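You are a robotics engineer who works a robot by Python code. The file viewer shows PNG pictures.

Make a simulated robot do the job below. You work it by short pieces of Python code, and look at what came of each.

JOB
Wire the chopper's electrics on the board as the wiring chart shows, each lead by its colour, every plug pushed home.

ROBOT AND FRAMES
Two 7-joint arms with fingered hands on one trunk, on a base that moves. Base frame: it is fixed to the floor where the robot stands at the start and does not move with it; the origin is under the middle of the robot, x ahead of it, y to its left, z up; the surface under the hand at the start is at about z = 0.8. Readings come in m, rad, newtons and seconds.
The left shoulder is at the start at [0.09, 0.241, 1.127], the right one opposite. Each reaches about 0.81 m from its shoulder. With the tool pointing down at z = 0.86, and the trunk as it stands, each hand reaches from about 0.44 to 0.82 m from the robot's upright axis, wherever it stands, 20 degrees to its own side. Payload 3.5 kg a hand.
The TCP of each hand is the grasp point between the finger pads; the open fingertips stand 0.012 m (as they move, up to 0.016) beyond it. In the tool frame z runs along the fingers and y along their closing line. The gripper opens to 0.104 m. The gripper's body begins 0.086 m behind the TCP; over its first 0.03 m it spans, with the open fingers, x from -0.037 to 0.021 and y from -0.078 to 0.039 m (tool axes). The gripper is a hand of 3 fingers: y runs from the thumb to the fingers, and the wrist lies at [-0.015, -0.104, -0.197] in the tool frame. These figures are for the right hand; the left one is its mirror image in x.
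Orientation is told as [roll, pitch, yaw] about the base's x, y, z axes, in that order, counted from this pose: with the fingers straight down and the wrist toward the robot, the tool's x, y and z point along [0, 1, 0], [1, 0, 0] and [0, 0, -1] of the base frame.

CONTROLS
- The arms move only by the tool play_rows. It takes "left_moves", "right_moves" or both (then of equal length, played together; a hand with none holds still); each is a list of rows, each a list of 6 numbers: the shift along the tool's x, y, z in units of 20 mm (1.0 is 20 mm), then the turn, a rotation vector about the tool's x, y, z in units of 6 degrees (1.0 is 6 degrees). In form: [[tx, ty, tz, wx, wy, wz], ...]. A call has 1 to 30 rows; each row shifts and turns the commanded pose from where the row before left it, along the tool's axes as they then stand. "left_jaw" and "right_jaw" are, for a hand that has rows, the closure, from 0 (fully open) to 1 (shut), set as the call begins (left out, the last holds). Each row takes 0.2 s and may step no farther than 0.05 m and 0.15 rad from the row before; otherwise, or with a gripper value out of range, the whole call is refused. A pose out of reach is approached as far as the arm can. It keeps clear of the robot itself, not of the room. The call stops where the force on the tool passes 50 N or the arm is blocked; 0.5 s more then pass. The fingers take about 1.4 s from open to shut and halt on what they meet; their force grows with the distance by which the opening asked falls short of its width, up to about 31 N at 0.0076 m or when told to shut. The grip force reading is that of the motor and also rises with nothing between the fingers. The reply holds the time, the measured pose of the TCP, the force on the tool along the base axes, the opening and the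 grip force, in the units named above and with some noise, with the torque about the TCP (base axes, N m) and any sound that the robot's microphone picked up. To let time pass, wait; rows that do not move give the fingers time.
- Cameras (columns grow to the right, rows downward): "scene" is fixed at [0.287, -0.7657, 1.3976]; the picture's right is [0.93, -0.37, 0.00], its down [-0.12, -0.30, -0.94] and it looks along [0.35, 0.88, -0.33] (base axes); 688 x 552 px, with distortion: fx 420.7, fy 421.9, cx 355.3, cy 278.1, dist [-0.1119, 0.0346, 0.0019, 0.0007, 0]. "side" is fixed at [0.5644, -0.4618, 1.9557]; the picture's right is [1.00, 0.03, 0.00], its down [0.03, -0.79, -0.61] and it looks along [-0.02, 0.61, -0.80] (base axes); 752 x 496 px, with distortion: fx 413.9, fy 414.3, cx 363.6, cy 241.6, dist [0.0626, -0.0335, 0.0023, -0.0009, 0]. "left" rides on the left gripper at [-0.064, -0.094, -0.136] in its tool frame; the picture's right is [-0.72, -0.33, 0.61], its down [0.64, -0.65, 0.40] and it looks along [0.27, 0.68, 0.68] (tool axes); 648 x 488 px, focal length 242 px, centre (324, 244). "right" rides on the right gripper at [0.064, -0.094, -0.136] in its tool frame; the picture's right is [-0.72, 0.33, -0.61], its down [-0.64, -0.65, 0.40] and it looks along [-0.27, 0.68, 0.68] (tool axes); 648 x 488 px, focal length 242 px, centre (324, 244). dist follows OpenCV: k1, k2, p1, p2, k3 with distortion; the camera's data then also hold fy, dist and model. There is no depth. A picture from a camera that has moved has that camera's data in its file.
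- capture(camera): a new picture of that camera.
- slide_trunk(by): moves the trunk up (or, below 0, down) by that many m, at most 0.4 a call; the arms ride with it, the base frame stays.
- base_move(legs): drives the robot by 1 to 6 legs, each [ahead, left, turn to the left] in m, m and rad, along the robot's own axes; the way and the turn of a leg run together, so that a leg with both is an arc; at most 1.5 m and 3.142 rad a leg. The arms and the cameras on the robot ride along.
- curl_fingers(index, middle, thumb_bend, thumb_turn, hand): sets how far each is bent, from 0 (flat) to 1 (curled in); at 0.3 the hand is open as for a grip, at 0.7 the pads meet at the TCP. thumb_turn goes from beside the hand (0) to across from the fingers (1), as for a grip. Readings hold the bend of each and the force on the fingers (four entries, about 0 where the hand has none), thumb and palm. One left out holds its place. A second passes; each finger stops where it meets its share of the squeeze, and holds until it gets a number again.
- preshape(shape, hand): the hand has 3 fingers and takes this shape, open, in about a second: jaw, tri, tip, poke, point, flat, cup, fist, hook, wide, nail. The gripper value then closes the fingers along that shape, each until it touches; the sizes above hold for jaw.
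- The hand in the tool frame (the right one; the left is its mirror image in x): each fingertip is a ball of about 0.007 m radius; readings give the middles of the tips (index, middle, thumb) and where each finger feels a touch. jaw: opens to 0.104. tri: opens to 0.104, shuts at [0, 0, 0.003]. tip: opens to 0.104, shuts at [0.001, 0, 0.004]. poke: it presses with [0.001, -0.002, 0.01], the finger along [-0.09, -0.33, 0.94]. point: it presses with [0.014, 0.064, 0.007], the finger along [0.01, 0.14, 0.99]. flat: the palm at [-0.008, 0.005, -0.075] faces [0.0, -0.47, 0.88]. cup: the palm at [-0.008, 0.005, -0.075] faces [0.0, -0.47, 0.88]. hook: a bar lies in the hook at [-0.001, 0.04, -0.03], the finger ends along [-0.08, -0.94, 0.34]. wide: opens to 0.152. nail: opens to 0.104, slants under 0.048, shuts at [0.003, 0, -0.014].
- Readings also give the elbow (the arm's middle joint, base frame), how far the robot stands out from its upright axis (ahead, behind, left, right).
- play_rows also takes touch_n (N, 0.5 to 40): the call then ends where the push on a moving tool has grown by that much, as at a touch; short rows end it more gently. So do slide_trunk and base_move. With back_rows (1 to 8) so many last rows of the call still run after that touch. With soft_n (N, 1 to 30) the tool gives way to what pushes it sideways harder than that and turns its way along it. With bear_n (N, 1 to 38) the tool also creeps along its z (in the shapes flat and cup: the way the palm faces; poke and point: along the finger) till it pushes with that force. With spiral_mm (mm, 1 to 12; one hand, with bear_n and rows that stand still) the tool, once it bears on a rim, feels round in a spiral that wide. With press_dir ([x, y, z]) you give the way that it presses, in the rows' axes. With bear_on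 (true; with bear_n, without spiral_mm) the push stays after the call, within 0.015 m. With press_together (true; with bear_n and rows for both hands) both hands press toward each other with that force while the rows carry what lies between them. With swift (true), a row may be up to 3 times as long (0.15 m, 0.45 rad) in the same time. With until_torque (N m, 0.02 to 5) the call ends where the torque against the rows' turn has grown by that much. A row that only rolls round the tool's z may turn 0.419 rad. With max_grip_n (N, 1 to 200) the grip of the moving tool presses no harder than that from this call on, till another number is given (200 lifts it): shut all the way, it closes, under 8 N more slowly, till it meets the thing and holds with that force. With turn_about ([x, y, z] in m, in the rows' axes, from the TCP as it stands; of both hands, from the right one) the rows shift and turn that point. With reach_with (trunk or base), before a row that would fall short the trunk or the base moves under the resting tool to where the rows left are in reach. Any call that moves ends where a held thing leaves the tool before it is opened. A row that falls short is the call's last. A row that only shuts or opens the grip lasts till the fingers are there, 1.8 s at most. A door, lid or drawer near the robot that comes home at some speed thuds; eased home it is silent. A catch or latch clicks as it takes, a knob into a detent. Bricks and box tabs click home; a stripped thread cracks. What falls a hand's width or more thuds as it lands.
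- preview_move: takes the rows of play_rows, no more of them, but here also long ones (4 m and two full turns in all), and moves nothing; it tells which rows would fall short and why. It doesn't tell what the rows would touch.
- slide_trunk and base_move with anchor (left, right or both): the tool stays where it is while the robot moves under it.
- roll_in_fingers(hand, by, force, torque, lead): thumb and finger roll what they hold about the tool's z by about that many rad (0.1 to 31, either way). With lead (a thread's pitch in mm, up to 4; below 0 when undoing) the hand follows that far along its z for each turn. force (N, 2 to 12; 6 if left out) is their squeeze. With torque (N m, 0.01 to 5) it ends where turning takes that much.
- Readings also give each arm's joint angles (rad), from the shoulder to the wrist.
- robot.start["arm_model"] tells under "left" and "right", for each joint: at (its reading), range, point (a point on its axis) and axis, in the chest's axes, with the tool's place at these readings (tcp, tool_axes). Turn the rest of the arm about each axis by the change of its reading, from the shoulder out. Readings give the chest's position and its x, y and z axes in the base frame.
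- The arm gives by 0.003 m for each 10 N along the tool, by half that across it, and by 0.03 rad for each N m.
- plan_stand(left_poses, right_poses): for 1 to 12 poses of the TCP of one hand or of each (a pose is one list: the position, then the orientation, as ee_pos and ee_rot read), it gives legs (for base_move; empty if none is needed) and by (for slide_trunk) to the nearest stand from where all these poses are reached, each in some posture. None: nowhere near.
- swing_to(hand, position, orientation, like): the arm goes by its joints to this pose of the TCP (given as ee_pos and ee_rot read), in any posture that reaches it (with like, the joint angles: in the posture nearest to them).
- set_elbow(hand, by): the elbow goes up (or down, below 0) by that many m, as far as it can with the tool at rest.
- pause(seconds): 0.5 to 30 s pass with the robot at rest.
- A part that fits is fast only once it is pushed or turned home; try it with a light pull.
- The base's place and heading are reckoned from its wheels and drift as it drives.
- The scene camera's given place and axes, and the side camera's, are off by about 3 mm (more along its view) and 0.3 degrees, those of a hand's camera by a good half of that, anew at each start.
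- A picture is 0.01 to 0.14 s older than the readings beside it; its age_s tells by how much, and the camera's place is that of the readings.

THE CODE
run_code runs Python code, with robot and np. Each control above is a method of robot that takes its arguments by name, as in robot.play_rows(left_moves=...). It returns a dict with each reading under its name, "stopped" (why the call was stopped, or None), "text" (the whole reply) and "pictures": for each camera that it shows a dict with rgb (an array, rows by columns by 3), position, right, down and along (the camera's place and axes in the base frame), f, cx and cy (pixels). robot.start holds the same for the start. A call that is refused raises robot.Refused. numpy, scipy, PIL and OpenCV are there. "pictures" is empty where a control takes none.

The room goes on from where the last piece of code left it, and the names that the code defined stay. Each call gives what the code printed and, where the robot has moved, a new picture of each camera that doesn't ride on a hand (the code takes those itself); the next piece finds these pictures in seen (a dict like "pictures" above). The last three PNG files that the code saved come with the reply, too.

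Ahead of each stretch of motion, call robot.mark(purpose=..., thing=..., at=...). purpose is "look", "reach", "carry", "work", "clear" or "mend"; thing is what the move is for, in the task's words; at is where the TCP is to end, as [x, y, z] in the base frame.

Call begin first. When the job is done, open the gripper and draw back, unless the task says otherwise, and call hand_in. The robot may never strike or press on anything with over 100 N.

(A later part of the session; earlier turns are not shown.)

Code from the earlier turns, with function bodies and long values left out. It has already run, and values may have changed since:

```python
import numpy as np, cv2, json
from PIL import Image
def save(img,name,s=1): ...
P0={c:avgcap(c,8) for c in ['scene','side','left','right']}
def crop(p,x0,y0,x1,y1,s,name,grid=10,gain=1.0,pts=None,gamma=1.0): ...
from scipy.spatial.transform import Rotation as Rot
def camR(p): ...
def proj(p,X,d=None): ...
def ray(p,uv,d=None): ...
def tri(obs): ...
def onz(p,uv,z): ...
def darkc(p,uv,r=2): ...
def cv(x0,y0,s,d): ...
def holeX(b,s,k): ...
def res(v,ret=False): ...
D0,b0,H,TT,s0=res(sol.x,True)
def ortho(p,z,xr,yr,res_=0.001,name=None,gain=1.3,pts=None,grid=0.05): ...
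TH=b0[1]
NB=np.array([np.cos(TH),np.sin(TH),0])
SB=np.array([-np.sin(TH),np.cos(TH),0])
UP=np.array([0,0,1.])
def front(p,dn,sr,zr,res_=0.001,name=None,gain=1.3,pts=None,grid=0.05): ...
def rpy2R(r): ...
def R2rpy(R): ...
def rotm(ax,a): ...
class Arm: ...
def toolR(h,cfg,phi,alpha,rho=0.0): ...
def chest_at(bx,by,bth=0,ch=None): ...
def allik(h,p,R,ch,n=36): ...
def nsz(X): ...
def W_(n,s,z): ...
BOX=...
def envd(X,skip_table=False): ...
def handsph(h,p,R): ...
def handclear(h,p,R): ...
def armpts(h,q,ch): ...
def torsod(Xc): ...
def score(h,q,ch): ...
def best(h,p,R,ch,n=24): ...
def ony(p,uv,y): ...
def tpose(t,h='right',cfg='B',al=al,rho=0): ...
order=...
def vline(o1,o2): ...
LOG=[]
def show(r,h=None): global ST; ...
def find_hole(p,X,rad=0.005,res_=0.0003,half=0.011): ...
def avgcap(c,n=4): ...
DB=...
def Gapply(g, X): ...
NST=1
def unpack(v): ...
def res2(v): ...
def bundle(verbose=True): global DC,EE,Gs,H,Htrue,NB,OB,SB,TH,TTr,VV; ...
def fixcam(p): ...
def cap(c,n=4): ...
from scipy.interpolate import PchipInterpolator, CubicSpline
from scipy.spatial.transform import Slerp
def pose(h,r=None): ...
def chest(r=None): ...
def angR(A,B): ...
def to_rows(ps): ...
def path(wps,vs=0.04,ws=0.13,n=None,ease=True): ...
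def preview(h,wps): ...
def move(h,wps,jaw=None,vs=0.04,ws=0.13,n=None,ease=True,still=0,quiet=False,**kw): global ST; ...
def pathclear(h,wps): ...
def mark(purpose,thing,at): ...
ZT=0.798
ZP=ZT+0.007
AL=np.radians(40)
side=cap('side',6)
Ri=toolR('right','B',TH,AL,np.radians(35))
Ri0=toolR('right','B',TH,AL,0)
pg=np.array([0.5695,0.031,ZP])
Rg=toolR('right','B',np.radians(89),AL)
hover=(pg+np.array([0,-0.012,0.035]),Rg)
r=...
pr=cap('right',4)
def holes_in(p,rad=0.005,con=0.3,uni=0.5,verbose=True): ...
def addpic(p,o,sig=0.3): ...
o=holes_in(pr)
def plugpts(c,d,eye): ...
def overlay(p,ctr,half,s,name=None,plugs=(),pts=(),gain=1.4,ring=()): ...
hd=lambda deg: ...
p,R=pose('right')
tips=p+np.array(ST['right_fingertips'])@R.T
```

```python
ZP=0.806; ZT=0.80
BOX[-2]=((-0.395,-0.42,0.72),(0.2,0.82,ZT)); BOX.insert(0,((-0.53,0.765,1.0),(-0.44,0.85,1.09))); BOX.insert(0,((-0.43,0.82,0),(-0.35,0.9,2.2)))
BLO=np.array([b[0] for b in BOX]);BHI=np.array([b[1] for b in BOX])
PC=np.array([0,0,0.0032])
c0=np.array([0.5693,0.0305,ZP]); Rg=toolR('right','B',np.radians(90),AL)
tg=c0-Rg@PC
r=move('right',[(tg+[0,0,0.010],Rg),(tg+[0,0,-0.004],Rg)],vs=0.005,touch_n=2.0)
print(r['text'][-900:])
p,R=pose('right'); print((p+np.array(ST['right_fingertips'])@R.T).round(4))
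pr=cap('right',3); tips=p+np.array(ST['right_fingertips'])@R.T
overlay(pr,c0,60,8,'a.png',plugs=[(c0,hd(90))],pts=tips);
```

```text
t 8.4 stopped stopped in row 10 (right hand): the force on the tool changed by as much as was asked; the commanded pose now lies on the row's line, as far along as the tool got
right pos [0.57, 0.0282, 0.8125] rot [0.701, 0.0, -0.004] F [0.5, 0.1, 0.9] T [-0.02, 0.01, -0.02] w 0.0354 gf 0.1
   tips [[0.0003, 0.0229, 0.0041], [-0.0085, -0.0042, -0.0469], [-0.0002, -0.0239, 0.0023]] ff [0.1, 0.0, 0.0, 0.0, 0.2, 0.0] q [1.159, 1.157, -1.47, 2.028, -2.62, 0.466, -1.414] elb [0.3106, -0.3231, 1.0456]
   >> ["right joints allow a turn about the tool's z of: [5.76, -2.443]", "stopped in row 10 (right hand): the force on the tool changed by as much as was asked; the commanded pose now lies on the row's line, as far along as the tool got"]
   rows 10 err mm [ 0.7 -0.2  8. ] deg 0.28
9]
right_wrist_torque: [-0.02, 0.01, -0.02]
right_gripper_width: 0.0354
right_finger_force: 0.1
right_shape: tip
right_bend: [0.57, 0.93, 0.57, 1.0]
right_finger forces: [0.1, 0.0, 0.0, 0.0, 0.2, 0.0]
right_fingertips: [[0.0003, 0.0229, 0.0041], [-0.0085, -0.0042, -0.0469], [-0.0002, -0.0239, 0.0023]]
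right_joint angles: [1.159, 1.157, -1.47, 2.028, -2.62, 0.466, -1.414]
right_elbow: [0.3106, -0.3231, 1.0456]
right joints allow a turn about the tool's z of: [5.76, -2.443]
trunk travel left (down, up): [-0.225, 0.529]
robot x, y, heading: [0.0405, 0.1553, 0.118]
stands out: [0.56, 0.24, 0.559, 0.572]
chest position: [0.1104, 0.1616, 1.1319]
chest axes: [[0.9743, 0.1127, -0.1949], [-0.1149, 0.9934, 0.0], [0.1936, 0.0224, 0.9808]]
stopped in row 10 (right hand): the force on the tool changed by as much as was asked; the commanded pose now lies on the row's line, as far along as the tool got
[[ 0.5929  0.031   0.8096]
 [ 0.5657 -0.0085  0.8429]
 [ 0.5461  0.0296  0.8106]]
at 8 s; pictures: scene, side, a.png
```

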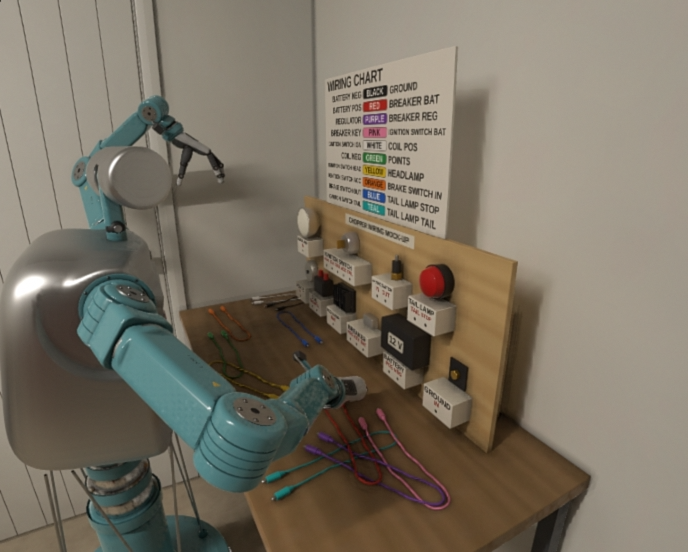

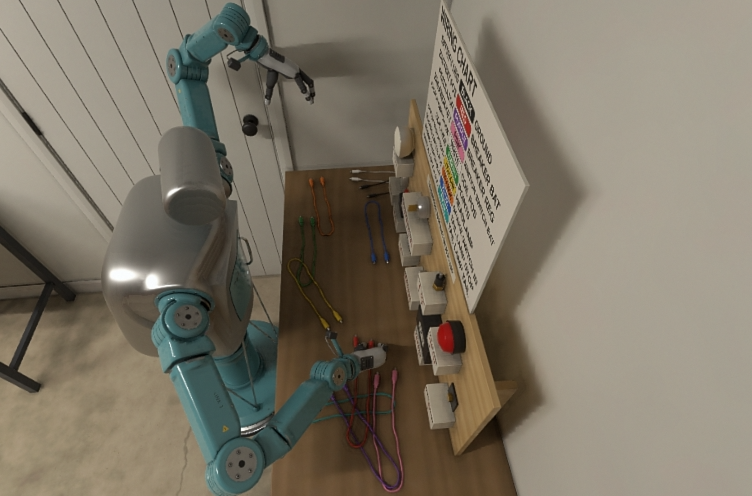

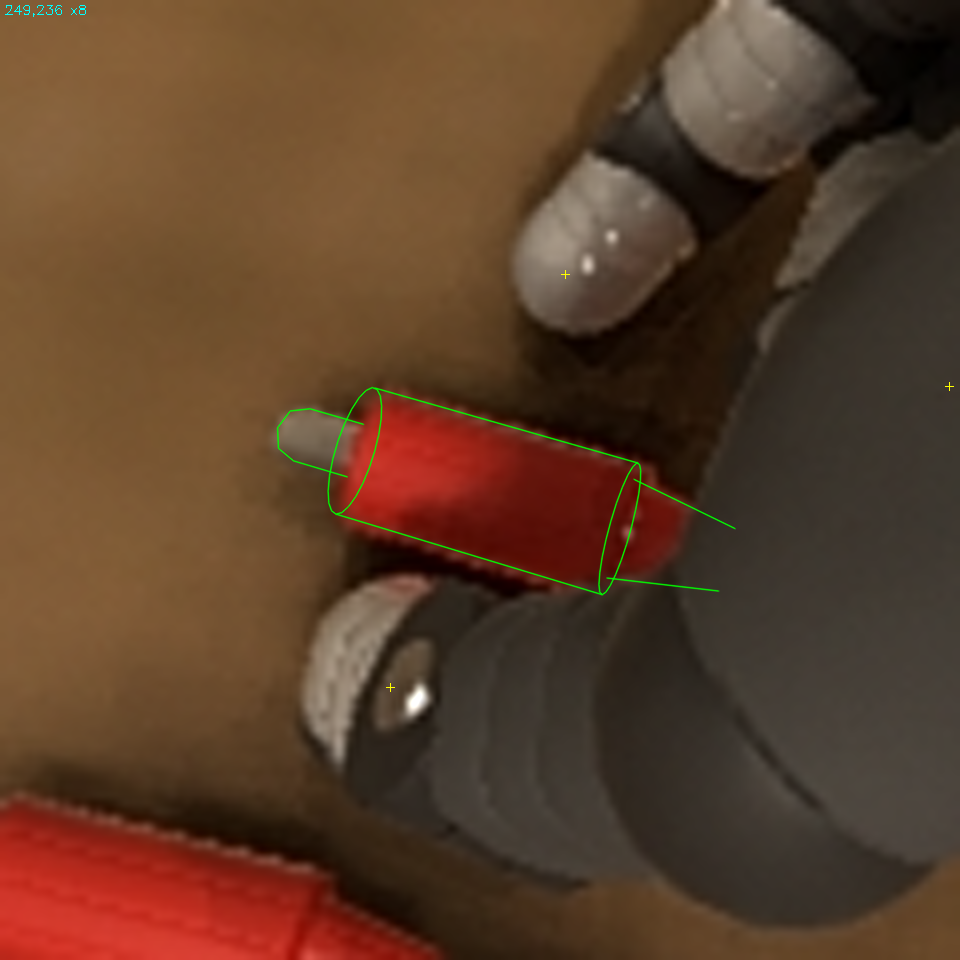

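```python
p,R=pose('right')
r=robot.play_rows(right_moves=[[0.]*6]*4,right_jaw=1.0,bear_n=3,press_dir=[float(x) for x in R.T@(-UP)]); show(r,'right'); print(r['right_bend'])
print([l for l in r['text'].split('\n') if l.startswith('right')][5:])
p,R=pose('right'); tips=p+np.array(ST['right_fingertips'])@R.T; print(tips.round(4))
pr=cap('right',3)
overlay(pr,c0,60,8,'a.png',plugs=[(c0,hd(90))],pts=tips);
```

```text
t 10.8 stopped None
right pos [0.5702, 0.0279, 0.8136] rot [0.703, -0.002, -0.006] F [0.1, -0.3, 4.9] T [0.01, -0.01, -0.01] w 0.0066 gf 30.8
   tips [[-0.0001, 0.0092, 0.0029], [-0.0093, -0.0044, -0.0562], [0.0015, -0.0066, 0.0019]] ff [24.6, 0.0, 0.0, 0.0, 25.0, 0.0] q [1.157, 1.159, -1.466, 2.03, -2.623, 0.464, -1.412] elb [0.3093, -0.3212, 1.0454]
   >> ["right joints allow a turn about the tool's z of: [5.76, -2.443]"]
[0.68, 0.99, 0.69, 1.0]
['right_gripper_width: 0.0066', 'right_finger_force: 30.8', 'right_shape: tip', 'right_bend: [0.68, 0.99, 0.69, 1.0]', 'right_finger forces: [24.6, 0.0, 0.0, 0.0, 25.0, 0.0]', 'right_fingertips: [[-0.0001, 0.0092, 0.0029], [-0.0093, -0.0044, -0.0562], [0.0015, -0.0066, 0.0019]]', 'right_touch: [[-0.0003, 0.0069, 0.0054], -, [-0.0006, -0.0023, 0.0042]]', 'right_joint angles: [1.157, 1.159, -1.466, 2.03, -2.623, 0.464, -1.412]', 'right_elbow: [0.3093, -0.3212, 1.0454]', "right joints allow a turn about the tool's z of: [5.76, -2.443]"]
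[[ 0.5794  0.0296  0.8113]
 [ 0.5655 -0.0155  0.8505]
 [ 0.5636  0.0303  0.8131]]
at 11 s; pictures: scene, side, a.png
```

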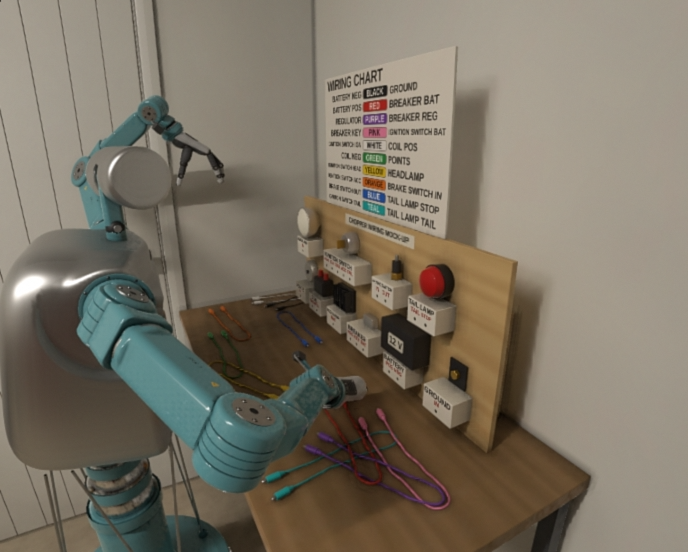

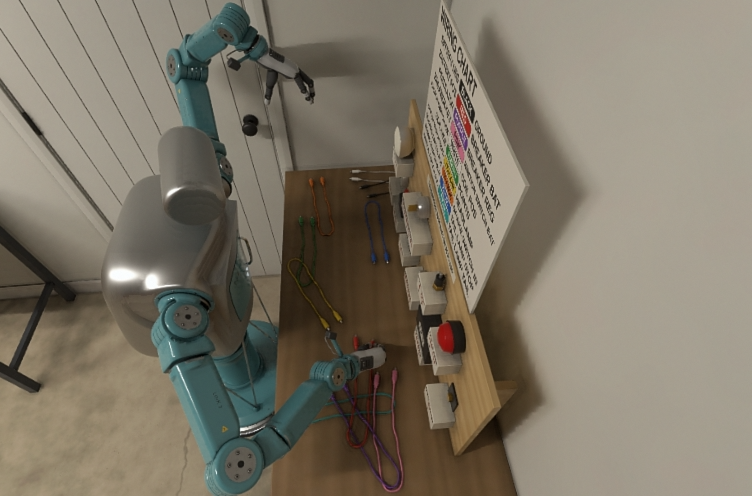

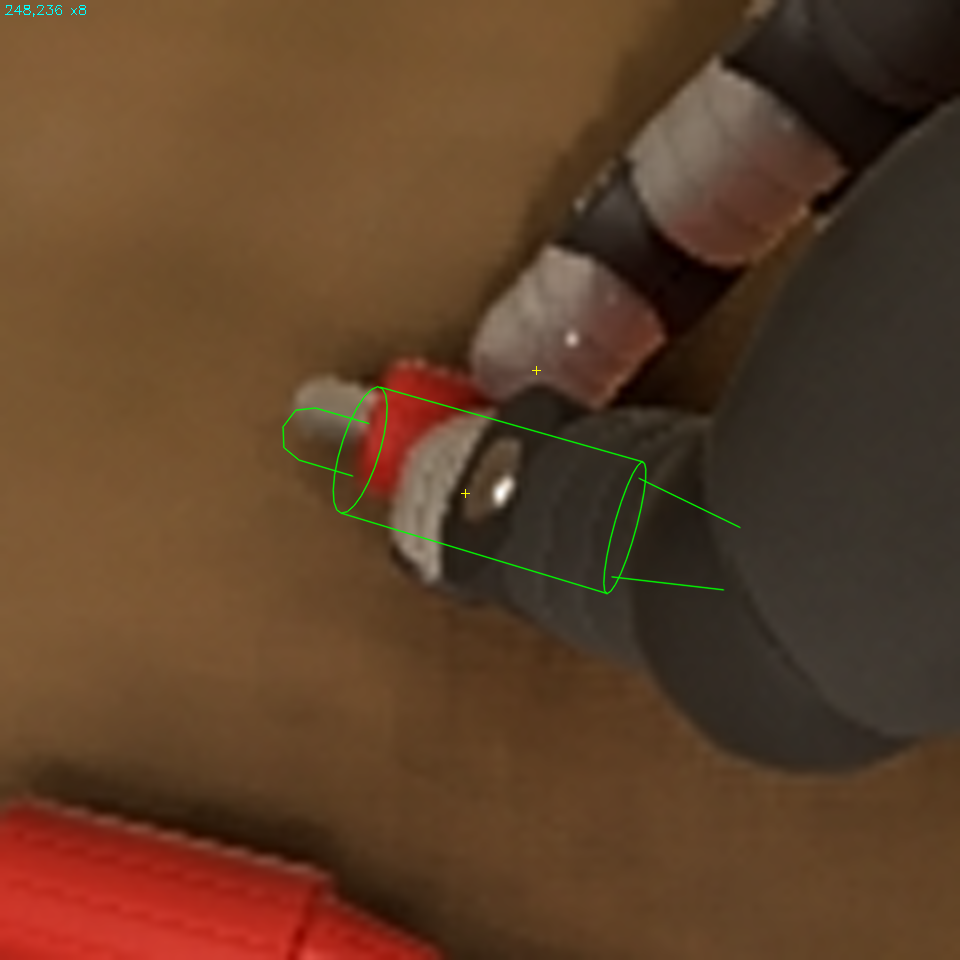

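```python
p,R=pose('right')
mark('carry','red lead plug',H['bat_pos']-0.016*NB)
r=move('right',[(p+[0,0,0.03],R)],vs=0.01)
print(r.get('right_touch'),r['right_bend'])
p,R=pose('right'); tips=p+np.array(ST['right_fingertips'])@R.T
pr=cap('right',3); pr_lift=pr
c1=c0+[0.003,0,p[2]-0.8136]
A=overlay(pr,c1,60,6,plugs=[(c1,hd(90))],pts=tips)
pl=cap('left',4); sd=cap('side',4); sc=cap('scene',4)
B=overlay(sd,c1,20,18,plugs=[]); C=overlay(sc,c1,20,18)
Image.fromarray(np.hstack([A,B])).save('a.png')
```

```text
t 12.5 stopped stopped in row 5 (right hand): the held thing left the tool; the commanded pose is now the measured one
right pos [0.5712, 0.0277, 0.8364] rot [0.701, -0.001, -0.006] F [-0.2, 0.4, -0.4] T [0.04, 0.02, 0.0] w 0.0003 gf 16.5
   tips [[0.001, 0.0077, 0.0043], [-0.0077, -0.0037, -0.047], [0.0005, -0.0047, 0.003]] ff [0.1, 0.0, 0.1, 0.1, 0.1, 0.0] q [1.218, 1.187, -1.466, 2.075, -2.531, 0.504, -1.459] elb [0.3084, -0.3266, 1.0585]
   >> ["right joints allow a turn about the tool's z of: [5.76, -2.443]", 'stopped in row 5 (right hand): the held thing left the tool; the commanded pose is now the measured one']
   rows 5 err mm [ 1.  -0.2 -7.2] deg 0.13
None [0.68, 0.93, 0.7, 1.0]
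at 12 s; pictures: scene, side, a.png
```

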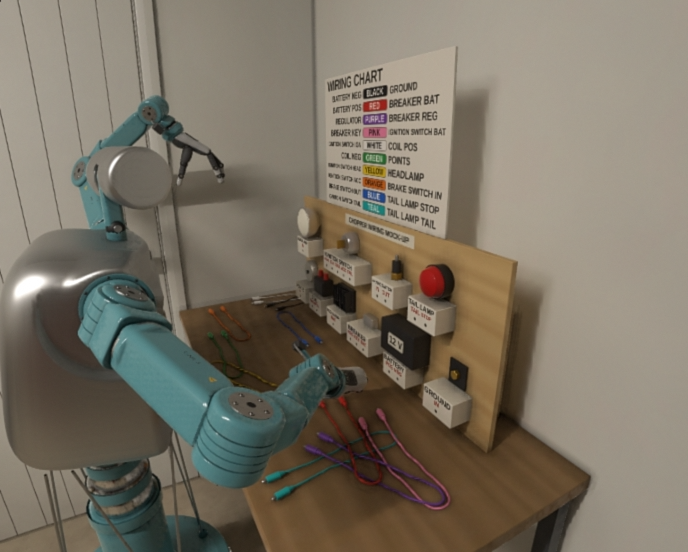

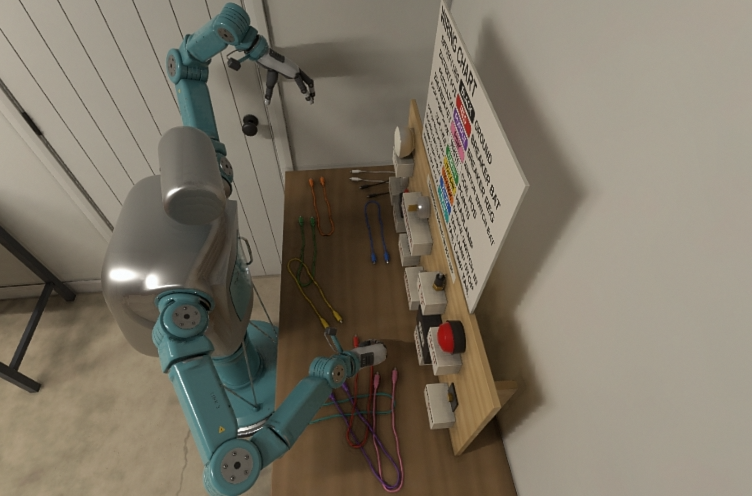

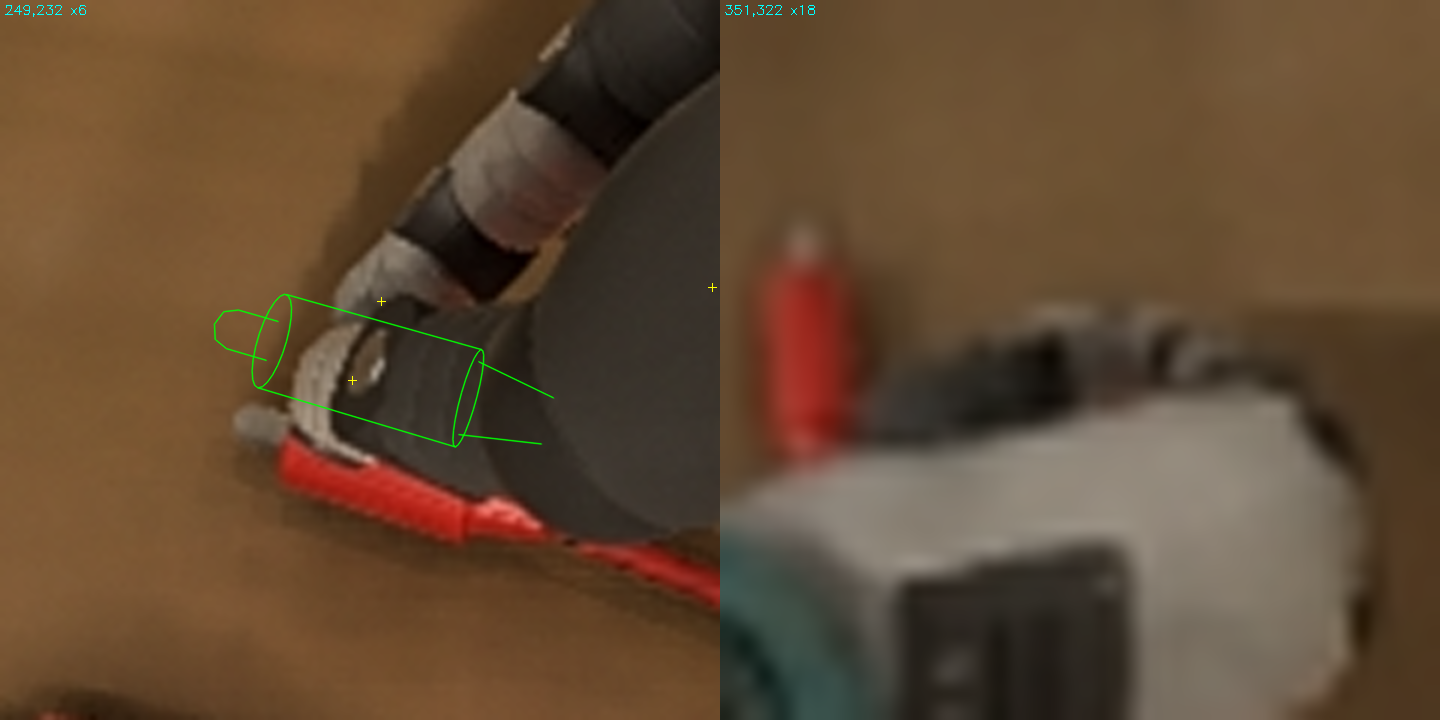

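```python
A=overlay(pr,np.array([0.571,0.03,ZP]),45,9,plugs=[(np.array([0.5705,0.0295,ZP]),hd(90))])
B=ortho(pr,ZP,(0.51,0.60),(-0.02,0.07),0.09/810,grid=0.01)
Image.fromarray(np.hstack([A,B[:810]])).save('a.png')
u=proj(sc,p)[0]; crop(sc,u[0]-35,u[1]-45,u[0]+35,u[1]+25,10,'b.png',gain=1.5)
crop(P0['left'],290,200,410,400,5,'c.png',gain=1.5)
```

```text
at 12 s; pictures: a.png, b.png, c.png
```

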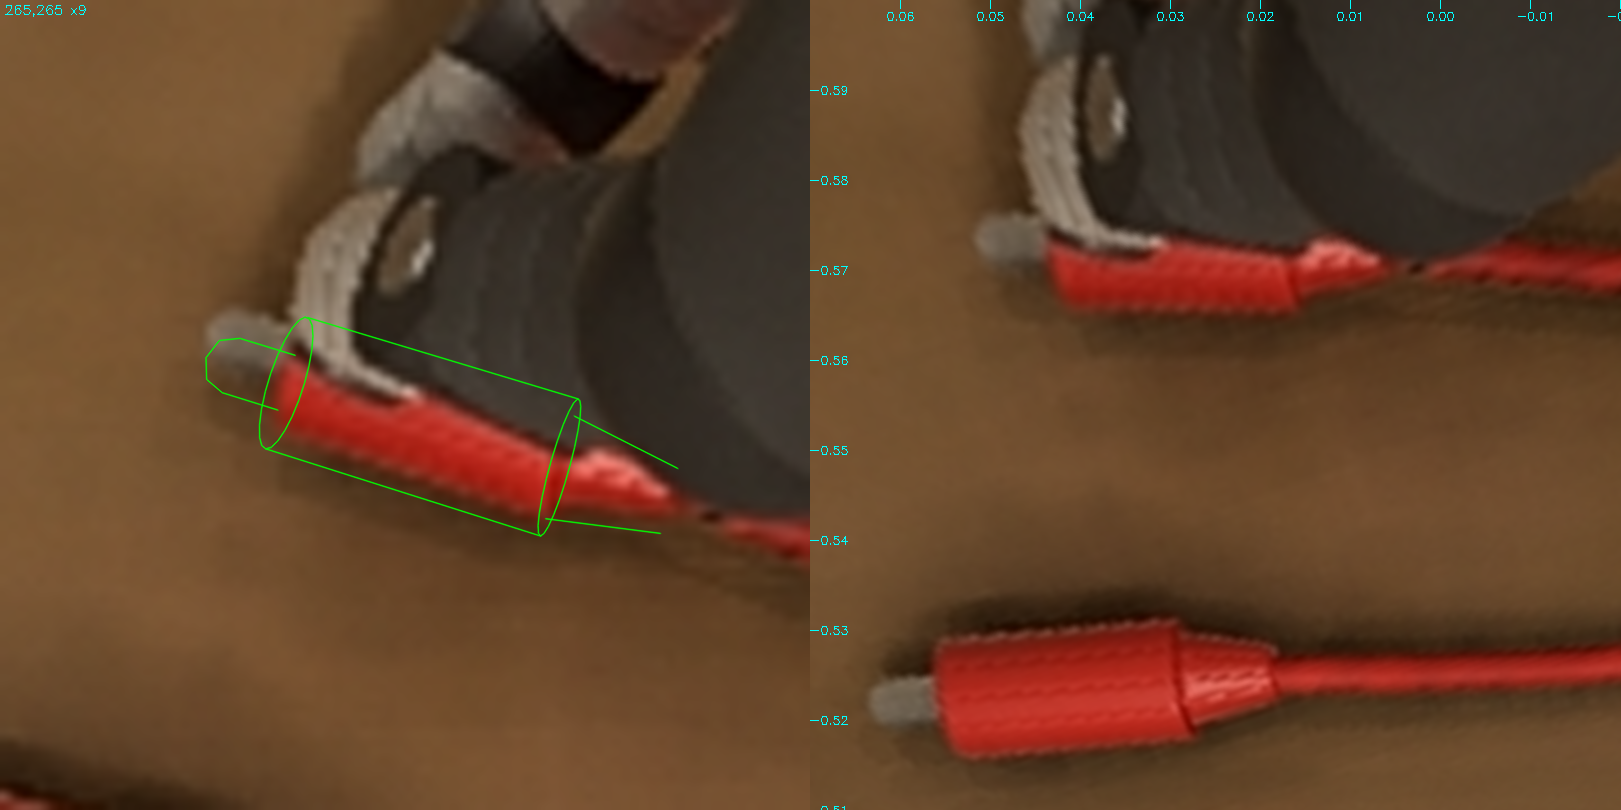

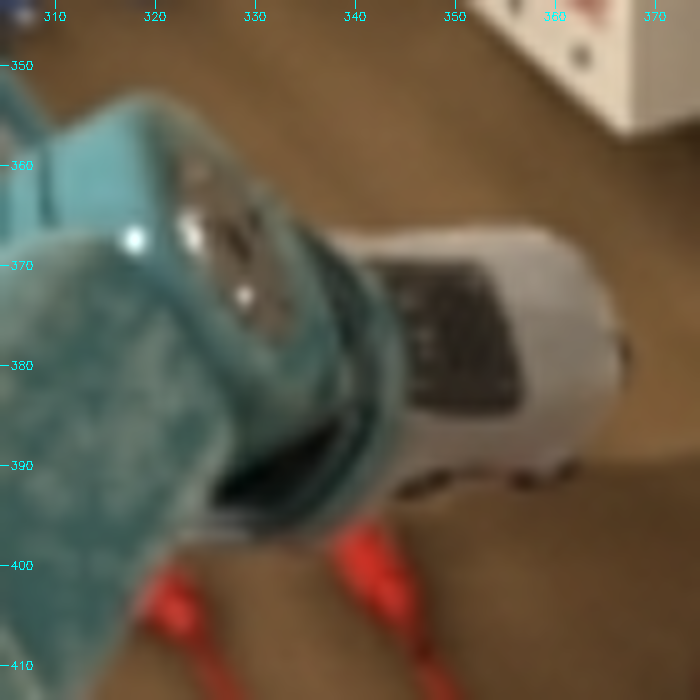

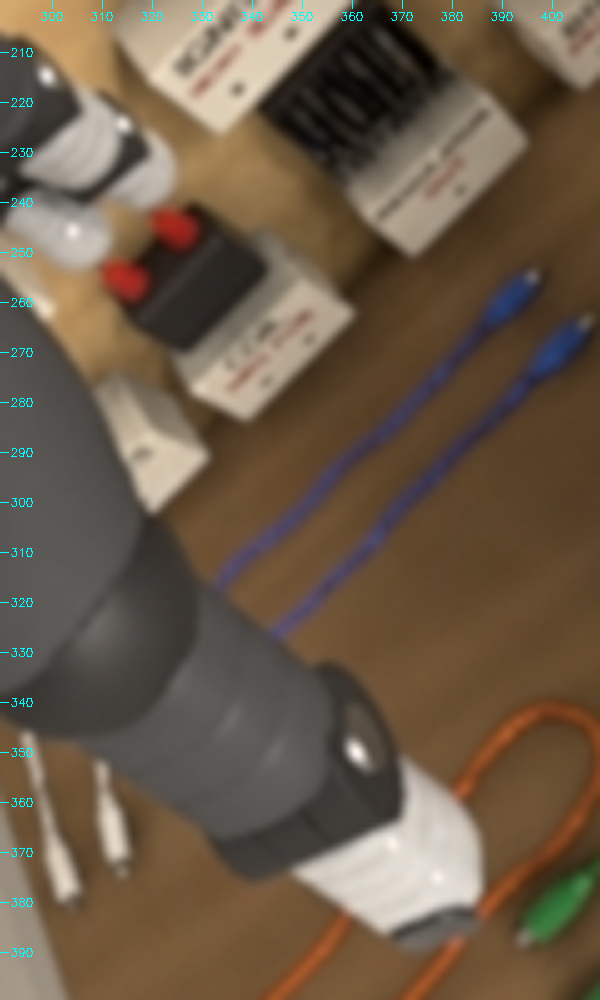

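```python
c0=np.array([0.5722,0.0288,ZP]); AL=np.radians(35)
Rg=toolR('right','B',np.radians(88),AL,np.radians(5))
PC=np.array([0,0.0005,0.0032]); tg=c0-Rg@PC
mark('mend','red lead plug',tg+[0,0,0.003])
r=move('right',[(tg+[0,0,0.013],Rg)],jaw=0.76,vs=0.006,ws=0.04,quiet=True)
print(r['right_fingertips'],r['right_gripper_width'])
p,R=pose('right')
r=move('right',[(tg+[0,0,-0.004],Rg)],vs=0.004,touch_n=3.5,ease=False)
def fingers(h):
    p,R=pose(h); t=np.array(ST[h+'_fingertips']); print('tips world',(p+t@R.T)[[0,2]].round(4).tolist(),'bend',ST[h+'_bend'],[l for l in ST['text'].split('\n') if l.startswith(h+'_touch')])
fingers('right')
p,R=pose('right'); tips=p+np.array(ST['right_fingertips'])@R.T
pr=cap('right',3)
overlay(pr,c0,50,8,'a.png',plugs=[(c0,hd(88))],pts=tips);
```

```text
[[0.0003, 0.0195, 0.0046], [-0.008, -0.0028, -0.0465], [0.0002, -0.0219, 0.0031]] 0.022
t 15.2 stopped stopped in row 4 (right hand): the force on the tool changed by as much as was asked; the commanded pose now lies on the row's line, as far along as the tool got
right pos [0.5713, 0.029, 0.8128] rot [0.608, 0.083, -0.035] F [-0.2, 0.1, 0.9] T [0.06, 0.0, 0.01] w 0.0239 gf 0.1
   tips [[0.0003, 0.0195, 0.0046], [-0.008, -0.0028, -0.0465], [0.0002, -0.0219, 0.0031]] ff [1.1, 0.0, 0.0, 0.1, 0.1, 0.0] q [1.257, 1.119, -1.499, 2.035, -2.442, 0.639, -1.511] elb [0.3217, -0.3188, 1.0529]
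   >> ["right joints allow a turn about the tool's z of: [5.585, -0.524]", "stopped in row 4 (right hand): the force on the tool changed by as much as was asked; the commanded pose now lies on the row's line, as far along as the tool got"]
   rows 5 err mm [-0.6  2.   8.1] deg 0.29
tips world [[0.5905, 0.0312, 0.8076], [0.5494, 0.0317, 0.8122]] bend [0.6, 0.93, 0.61, 1.0] ['right_touch: [[-0.005, 0.02, 0.0111], -, -]']
at 15 s; pictures: scene, side, a.png
```

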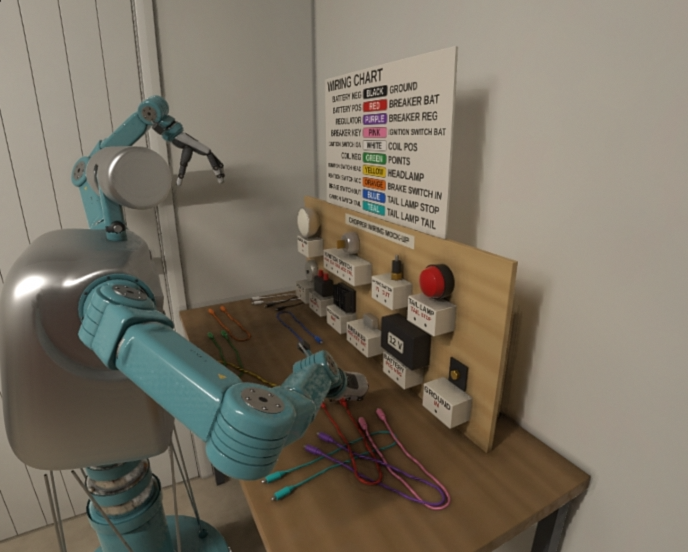

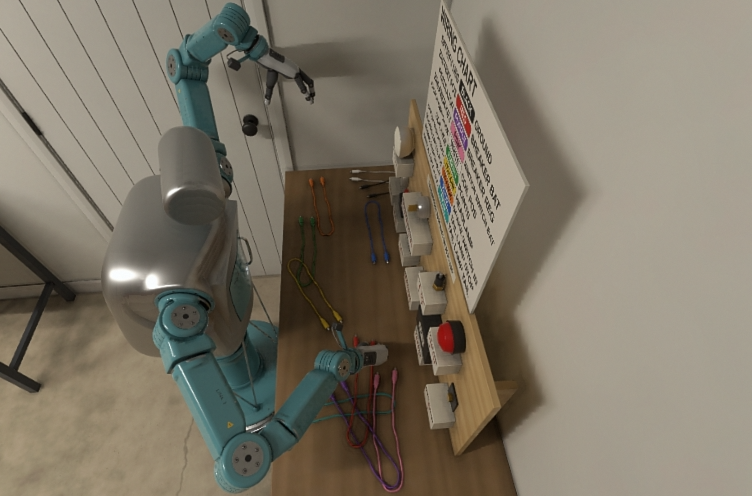

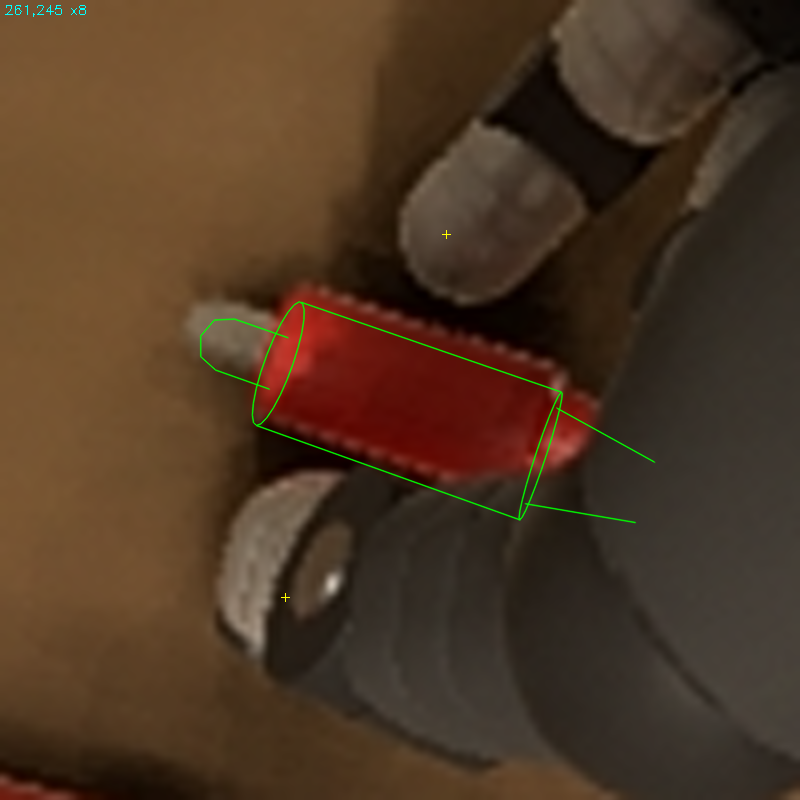

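```python
p,R=pose('right')
R2=toolR('right','B',np.radians(88),AL,np.radians(2.5))
rows=to_rows(path([(p,R),(p+[0.0012,-0.001,0],R2)],n=2,ease=False))+[[0.]*6]*4
r=robot.play_rows(right_moves=rows,right_jaw=0.83,bear_n=4,press_dir=[float(x) for x in R.T@(-UP)]); show(r,'right'); fingers('right')
p,R=pose('right'); tips=p+np.array(ST['right_fingertips'])@R.T
pr=cap('right',3); A=overlay(pr,c0,40,8,plugs=[(c0,hd(88))],pts=tips)
r=robot.play_rows(right_moves=[[0.]*6]*3,right_jaw=1.0,max_grip_n=10,bear_n=4,press_dir=[float(x) for x in R.T@(-UP)]); show(r,'right'); fingers('right')
p,R=pose('right'); tips=p+np.array(ST['right_fingertips'])@R.T
pr=cap('right',3); B=overlay(pr,c0,40,8,plugs=[(c0,hd(88))],pts=tips)
Image.fromarray(np.hstack([A,B])).save('a.png')
```

```text
t 17.3 stopped stopped in row 6 (right hand): the held thing left the tool; the commanded pose is now the measured one
right pos [0.5716, 0.0262, 0.8155] rot [0.614, 0.049, -0.035] F [0.6, 1.0, -0.9] T [-0.01, -0.01, -0.02] w 0.0167 gf 0.0
   tips [[-0.0001, 0.0165, 0.0036], [-0.0091, -0.0037, -0.0469], [0.0001, -0.0175, 0.0028]] ff [0.0, 0.0, 0.1, 0.0, 0.0, 0.1] q [1.229, 1.131, -1.484, 2.049, -2.51, 0.623, -1.477] elb [0.3214, -0.3189, 1.0524]
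   >> ["right joints allow a turn about the tool's z of: [5.585, -2.269]", 'stopped in row 6 (right hand): the held thing left the tool; the commanded pose is now the measured one']
tips world [[0.588, 0.0276, 0.8117], [0.5541, 0.0285, 0.8141]] bend [0.62, 0.93, 0.63, 1.0] []
t 19.1 stopped None
right pos [0.5719, 0.0265, 0.8153] rot [0.615, 0.049, -0.035] F [-0.9, -1.2, 3.9] T [0.02, 0.04, 0.0] w 0.0049 gf 10.0
   tips [[0.0016, 0.0077, 0.0046], [-0.0093, -0.0036, -0.0572], [0.0004, -0.0107, 0.0036]] ff [10.0, 0.0, 0.0, 0.1, 9.5, 0.0] q [1.227, 1.129, -1.484, 2.046, -2.512, 0.62, -1.477] elb [0.3214, -0.3189, 1.0524]
   >> ["right joints allow a turn about the tool's z of: [5.585, -2.269]"]
tips world [[0.5796, 0.0302, 0.8121], [0.5612, 0.0293, 0.8131]] bend [0.69, 1.0, 0.68, 1.0] ['right_touch: [[0.0, 0.0042, 0.0054], -, [-0.0006, -0.0067, 0.0059]]']
at 19 s; pictures: scene, side, a.png
```

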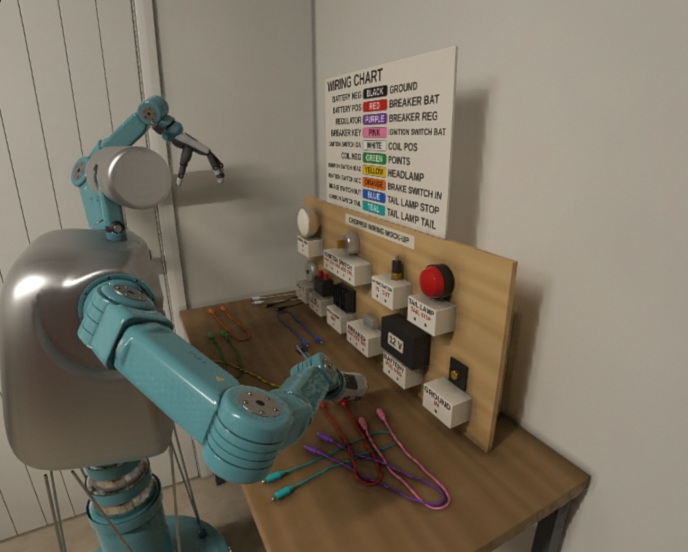

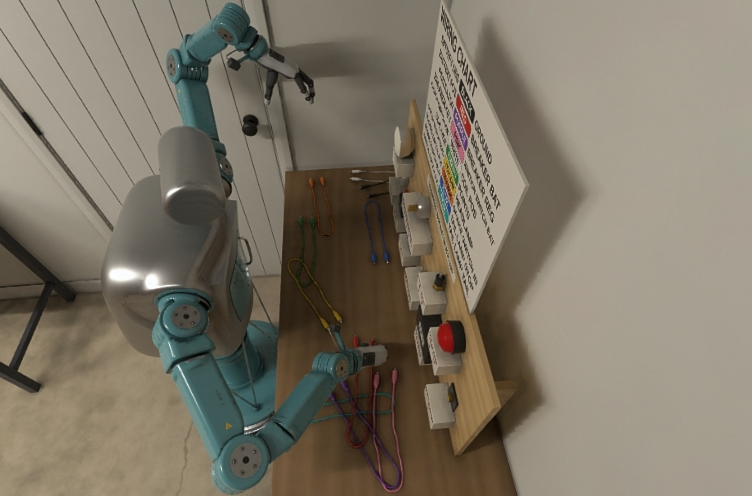

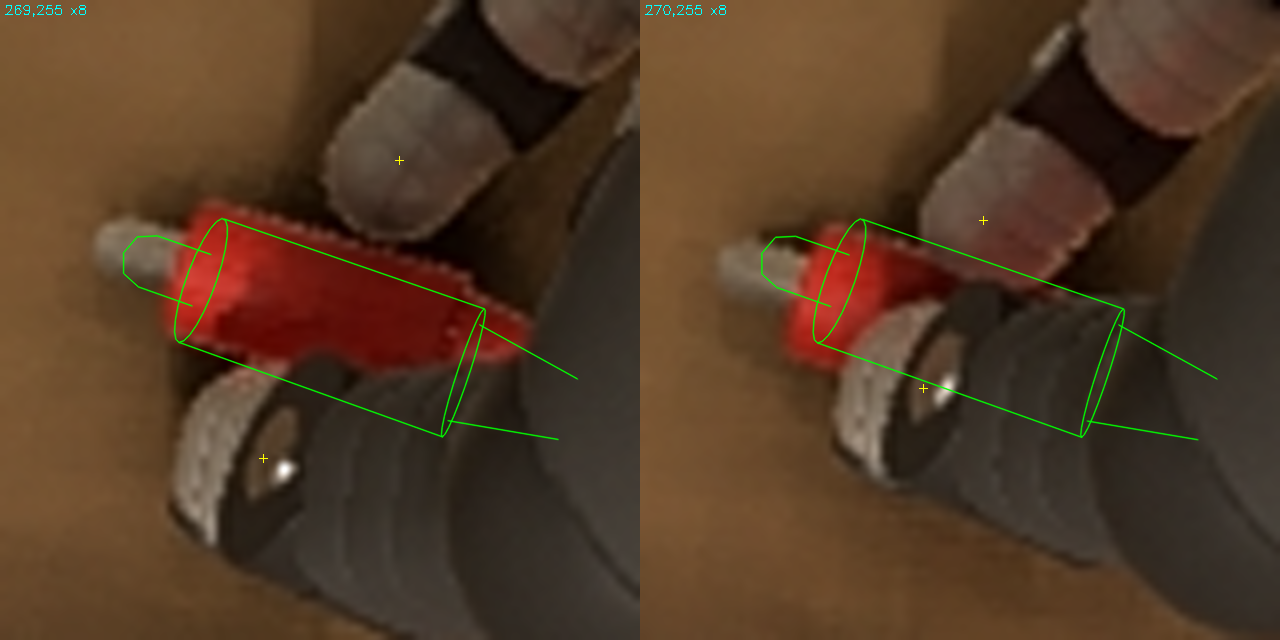

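```python
c0=np.array([0.5708,0.0325,ZP])
Rg=toolR('right','B',np.radians(89),AL,np.radians(2))
tg=c0-Rg@np.array([0,-0.0005,0.0038]); tg[2]=0.8062+0.0046*np.cos(AL)+0.0007
p,R=pose('right')
rows=[[0.]*6]*2+to_rows(path([(p,R),(tg,Rg)],n=3,ease=False))+[[0.]*6]*2
r=robot.play_rows(right_moves=rows,right_jaw=0.76); show(r,'right'); fingers('right'); print(tg)
p,R=pose('right'); tips=p+np.array(ST['right_fingertips'])@R.T
pr=cap('right',3); overlay(pr,c0,45,8,'a.png',plugs=[(c0,hd(89))],pts=tips);
```

```text
t 22.2 stopped None
right pos [0.5732, 0.0292, 0.8126] rot [0.616, 0.03, -0.019] F [0.1, -2.7, 7.9] T [-0.02, -0.14, -0.03] w 0.0231 gf 0.2
   tips [[-0.0007, 0.0175, 0.0037], [-0.0075, -0.0037, -0.0469], [-0.0001, -0.0198, 0.0034]] ff [8.5, 0.0, 0.1, 0.0, 0.1, 0.1] q [1.215, 1.121, -1.48, 2.04, -2.541, 0.609, -1.478] elb [0.3214, -0.3149, 1.046]
   >> ["right joints allow a turn about the tool's z of: [5.585, -2.269]"]
tips world [[0.5906, 0.0304, 0.8087], [0.5534, 0.0315, 0.8104]] bend [0.61, 0.93, 0.61, 1.0] ['right_touch: [[-0.0053, 0.0191, 0.012], -, -]']
[0.5713702  0.03031012 0.8106681 ]
at 22 s; pictures: scene, side, a.png
```

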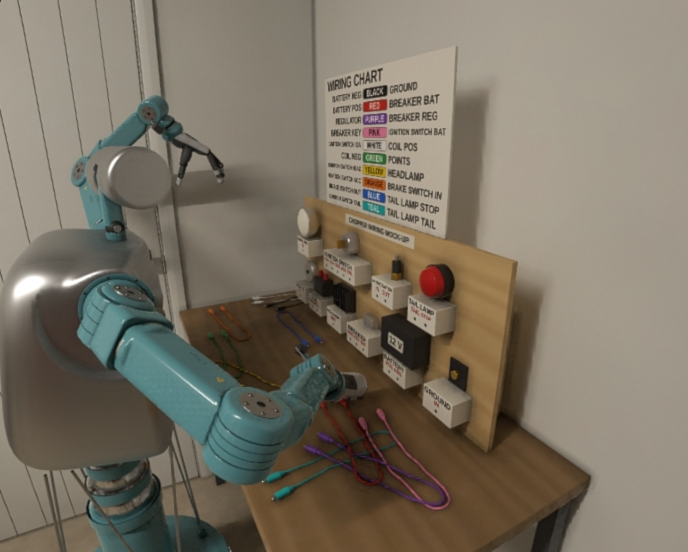

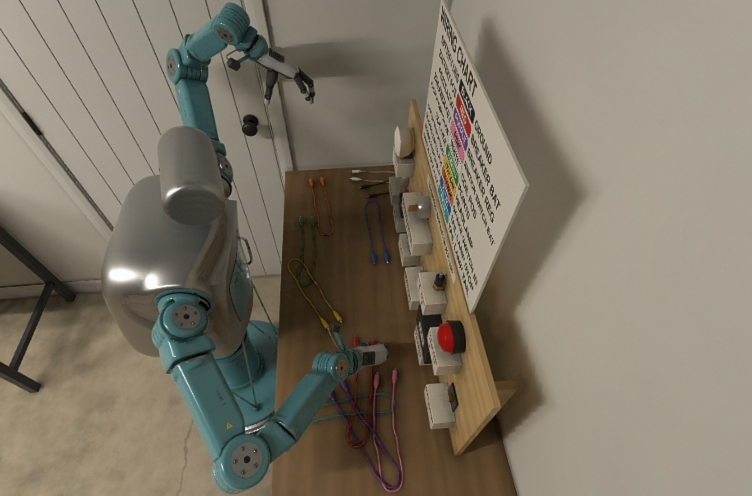

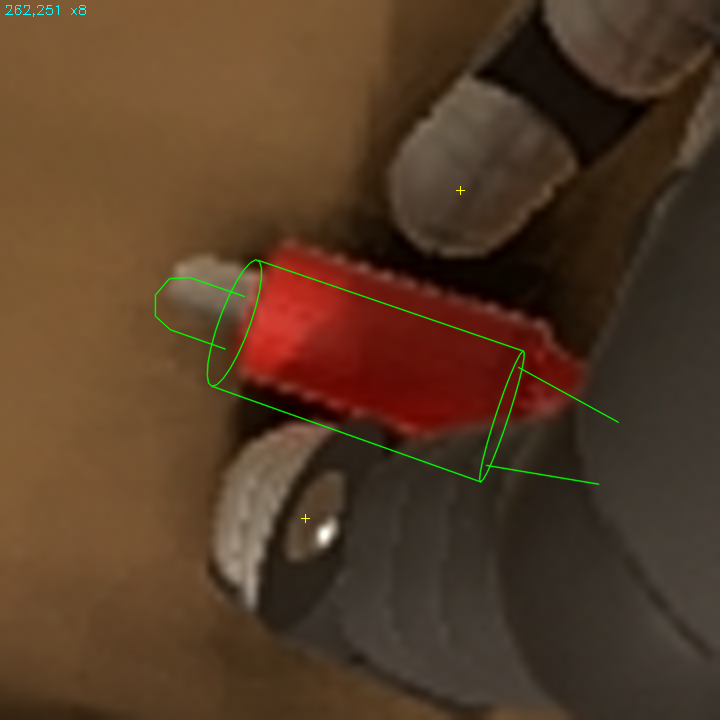

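```python
p,R=pose('right'); piv=np.array([-0.001,0.019,0.0058]); 
R2=rotm(hd(89),np.radians(-5))@R; p2=p+R@piv-R2@piv+np.array([0,0,0.0005])
r=move('right',[(p2,R2)],n=3,ease=False,still=2); fingers('right')
p,R=pose('right'); tips=p+np.array(ST['right_fingertips'])@R.T
pr=cap('right',3); overlay(pr,c0,45,8,'a.png',plugs=[(c0,hd(89))],pts=tips);
```

```text
t 23.6 stopped None
right pos [0.5725, 0.0311, 0.8132] rot [0.616, -0.05, -0.013] F [-1.6, -2.9, 10.5] T [0.02, 0.23, 0.07] w 0.0252 gf 0.0
   tips [[0.0004, 0.019, 0.0044], [-0.0075, -0.0037, -0.0469], [0.002, -0.0194, 0.0029]] ff [0.0, 0.1, 0.0, 0.0, 10.5, 0.0] q [1.136, 1.131, -1.435, 2.072, -2.721, 0.597, -1.393] elb [0.3146, -0.3176, 1.0395]
   >> ["right joints allow a turn about the tool's z of: [5.585, -2.269]"]
   rows 5 err mm [-0.3  1.9  1.8] deg 0.54
tips world [[0.5917, 0.0337, 0.8108], [0.5532, 0.0347, 0.811]] bend [0.6, 0.93, 0.6, 1.0] ['right_touch: [-, -, [-0.0041, -0.0209, 0.0099]]']
at 24 s; pictures: scene, side, a.png
```

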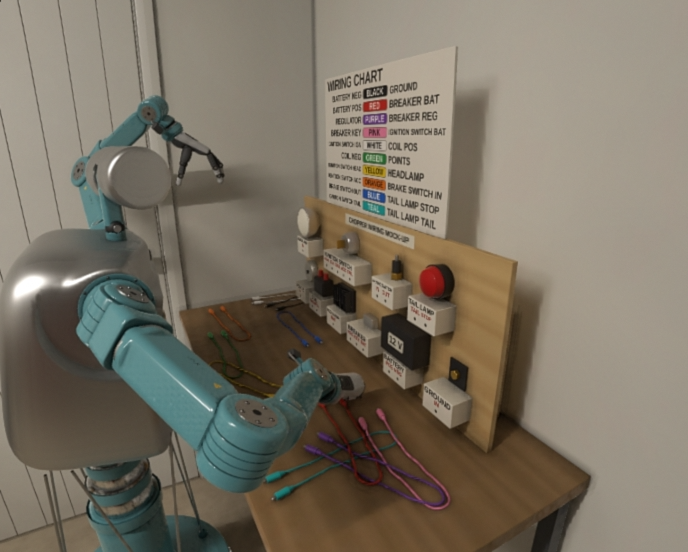

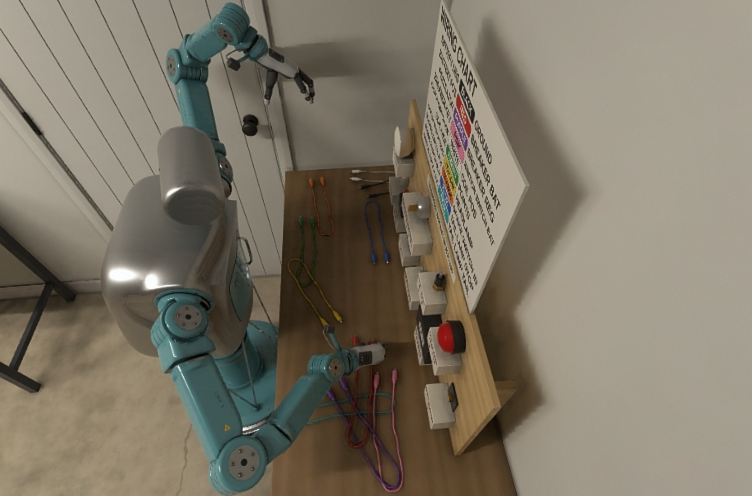

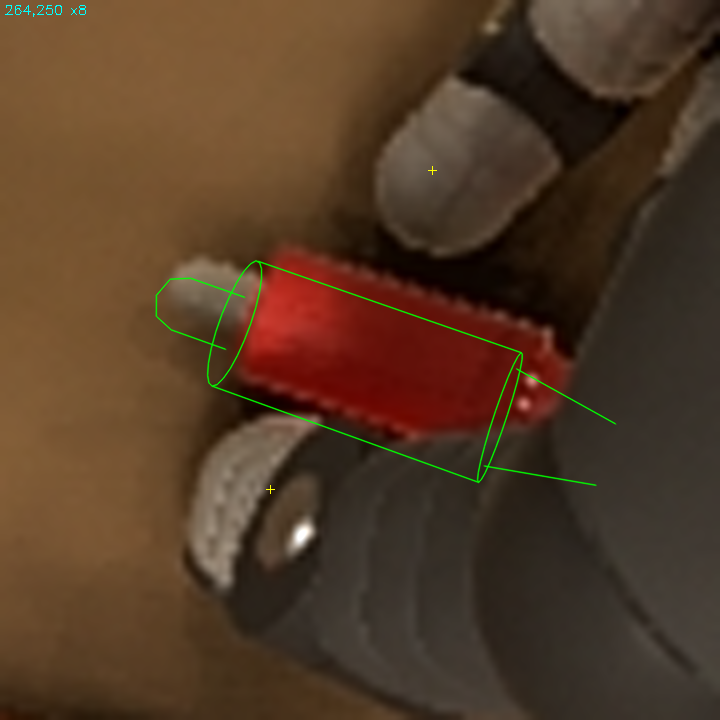

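```python
p,R=pose('right')
R2=rotm(hd(89),np.radians(3))@R; p2=p+np.array([0,-0.002,-0.0012])
rows=to_rows(path([(p,R),(p2,R2)],n=2,ease=False))+[[0.]*6]*5
r=robot.play_rows(right_moves=rows,right_jaw=1.0,max_grip_n=10); show(r,'right'); fingers('right')
p,R=pose('right'); tips=p+np.array(ST['right_fingertips'])@R.T
c0=np.array([0.573,0.0305,ZP])
pr=cap('right',3); overlay(pr,c0,45,8,'a.png',plugs=[(c0,hd(89))],pts=tips);
```

```text
t 25.5 stopped None
right pos [0.5719, 0.0287, 0.812] rot [0.616, -0.005, -0.021] F [-0.5, -0.3, 8.3] T [0.04, 0.02, -0.01] w 0.0016 gf 9.7
   tips [[0.0018, 0.0081, 0.0055], [-0.0083, -0.004, -0.0551], [0.0028, -0.0127, 0.0031]] ff [14.0, 0.1, 0.0, 0.0, 14.4, 0.1] q [1.175, 1.131, -1.457, 2.056, -2.623, 0.599, -1.436] elb [0.3174, -0.3195, 1.0452]
   >> ["right joints allow a turn about the tool's z of: [5.585, -2.269]"]
tips world [[0.5801, 0.0332, 0.8086], [0.5593, 0.033, 0.811]] bend [0.66, 0.98, 0.68, 1.0] ['right_touch: [[0.0006, 0.0055, 0.0071], -, [0.001, -0.0089, 0.0056]]']
at 25 s; pictures: scene, side, a.png
```

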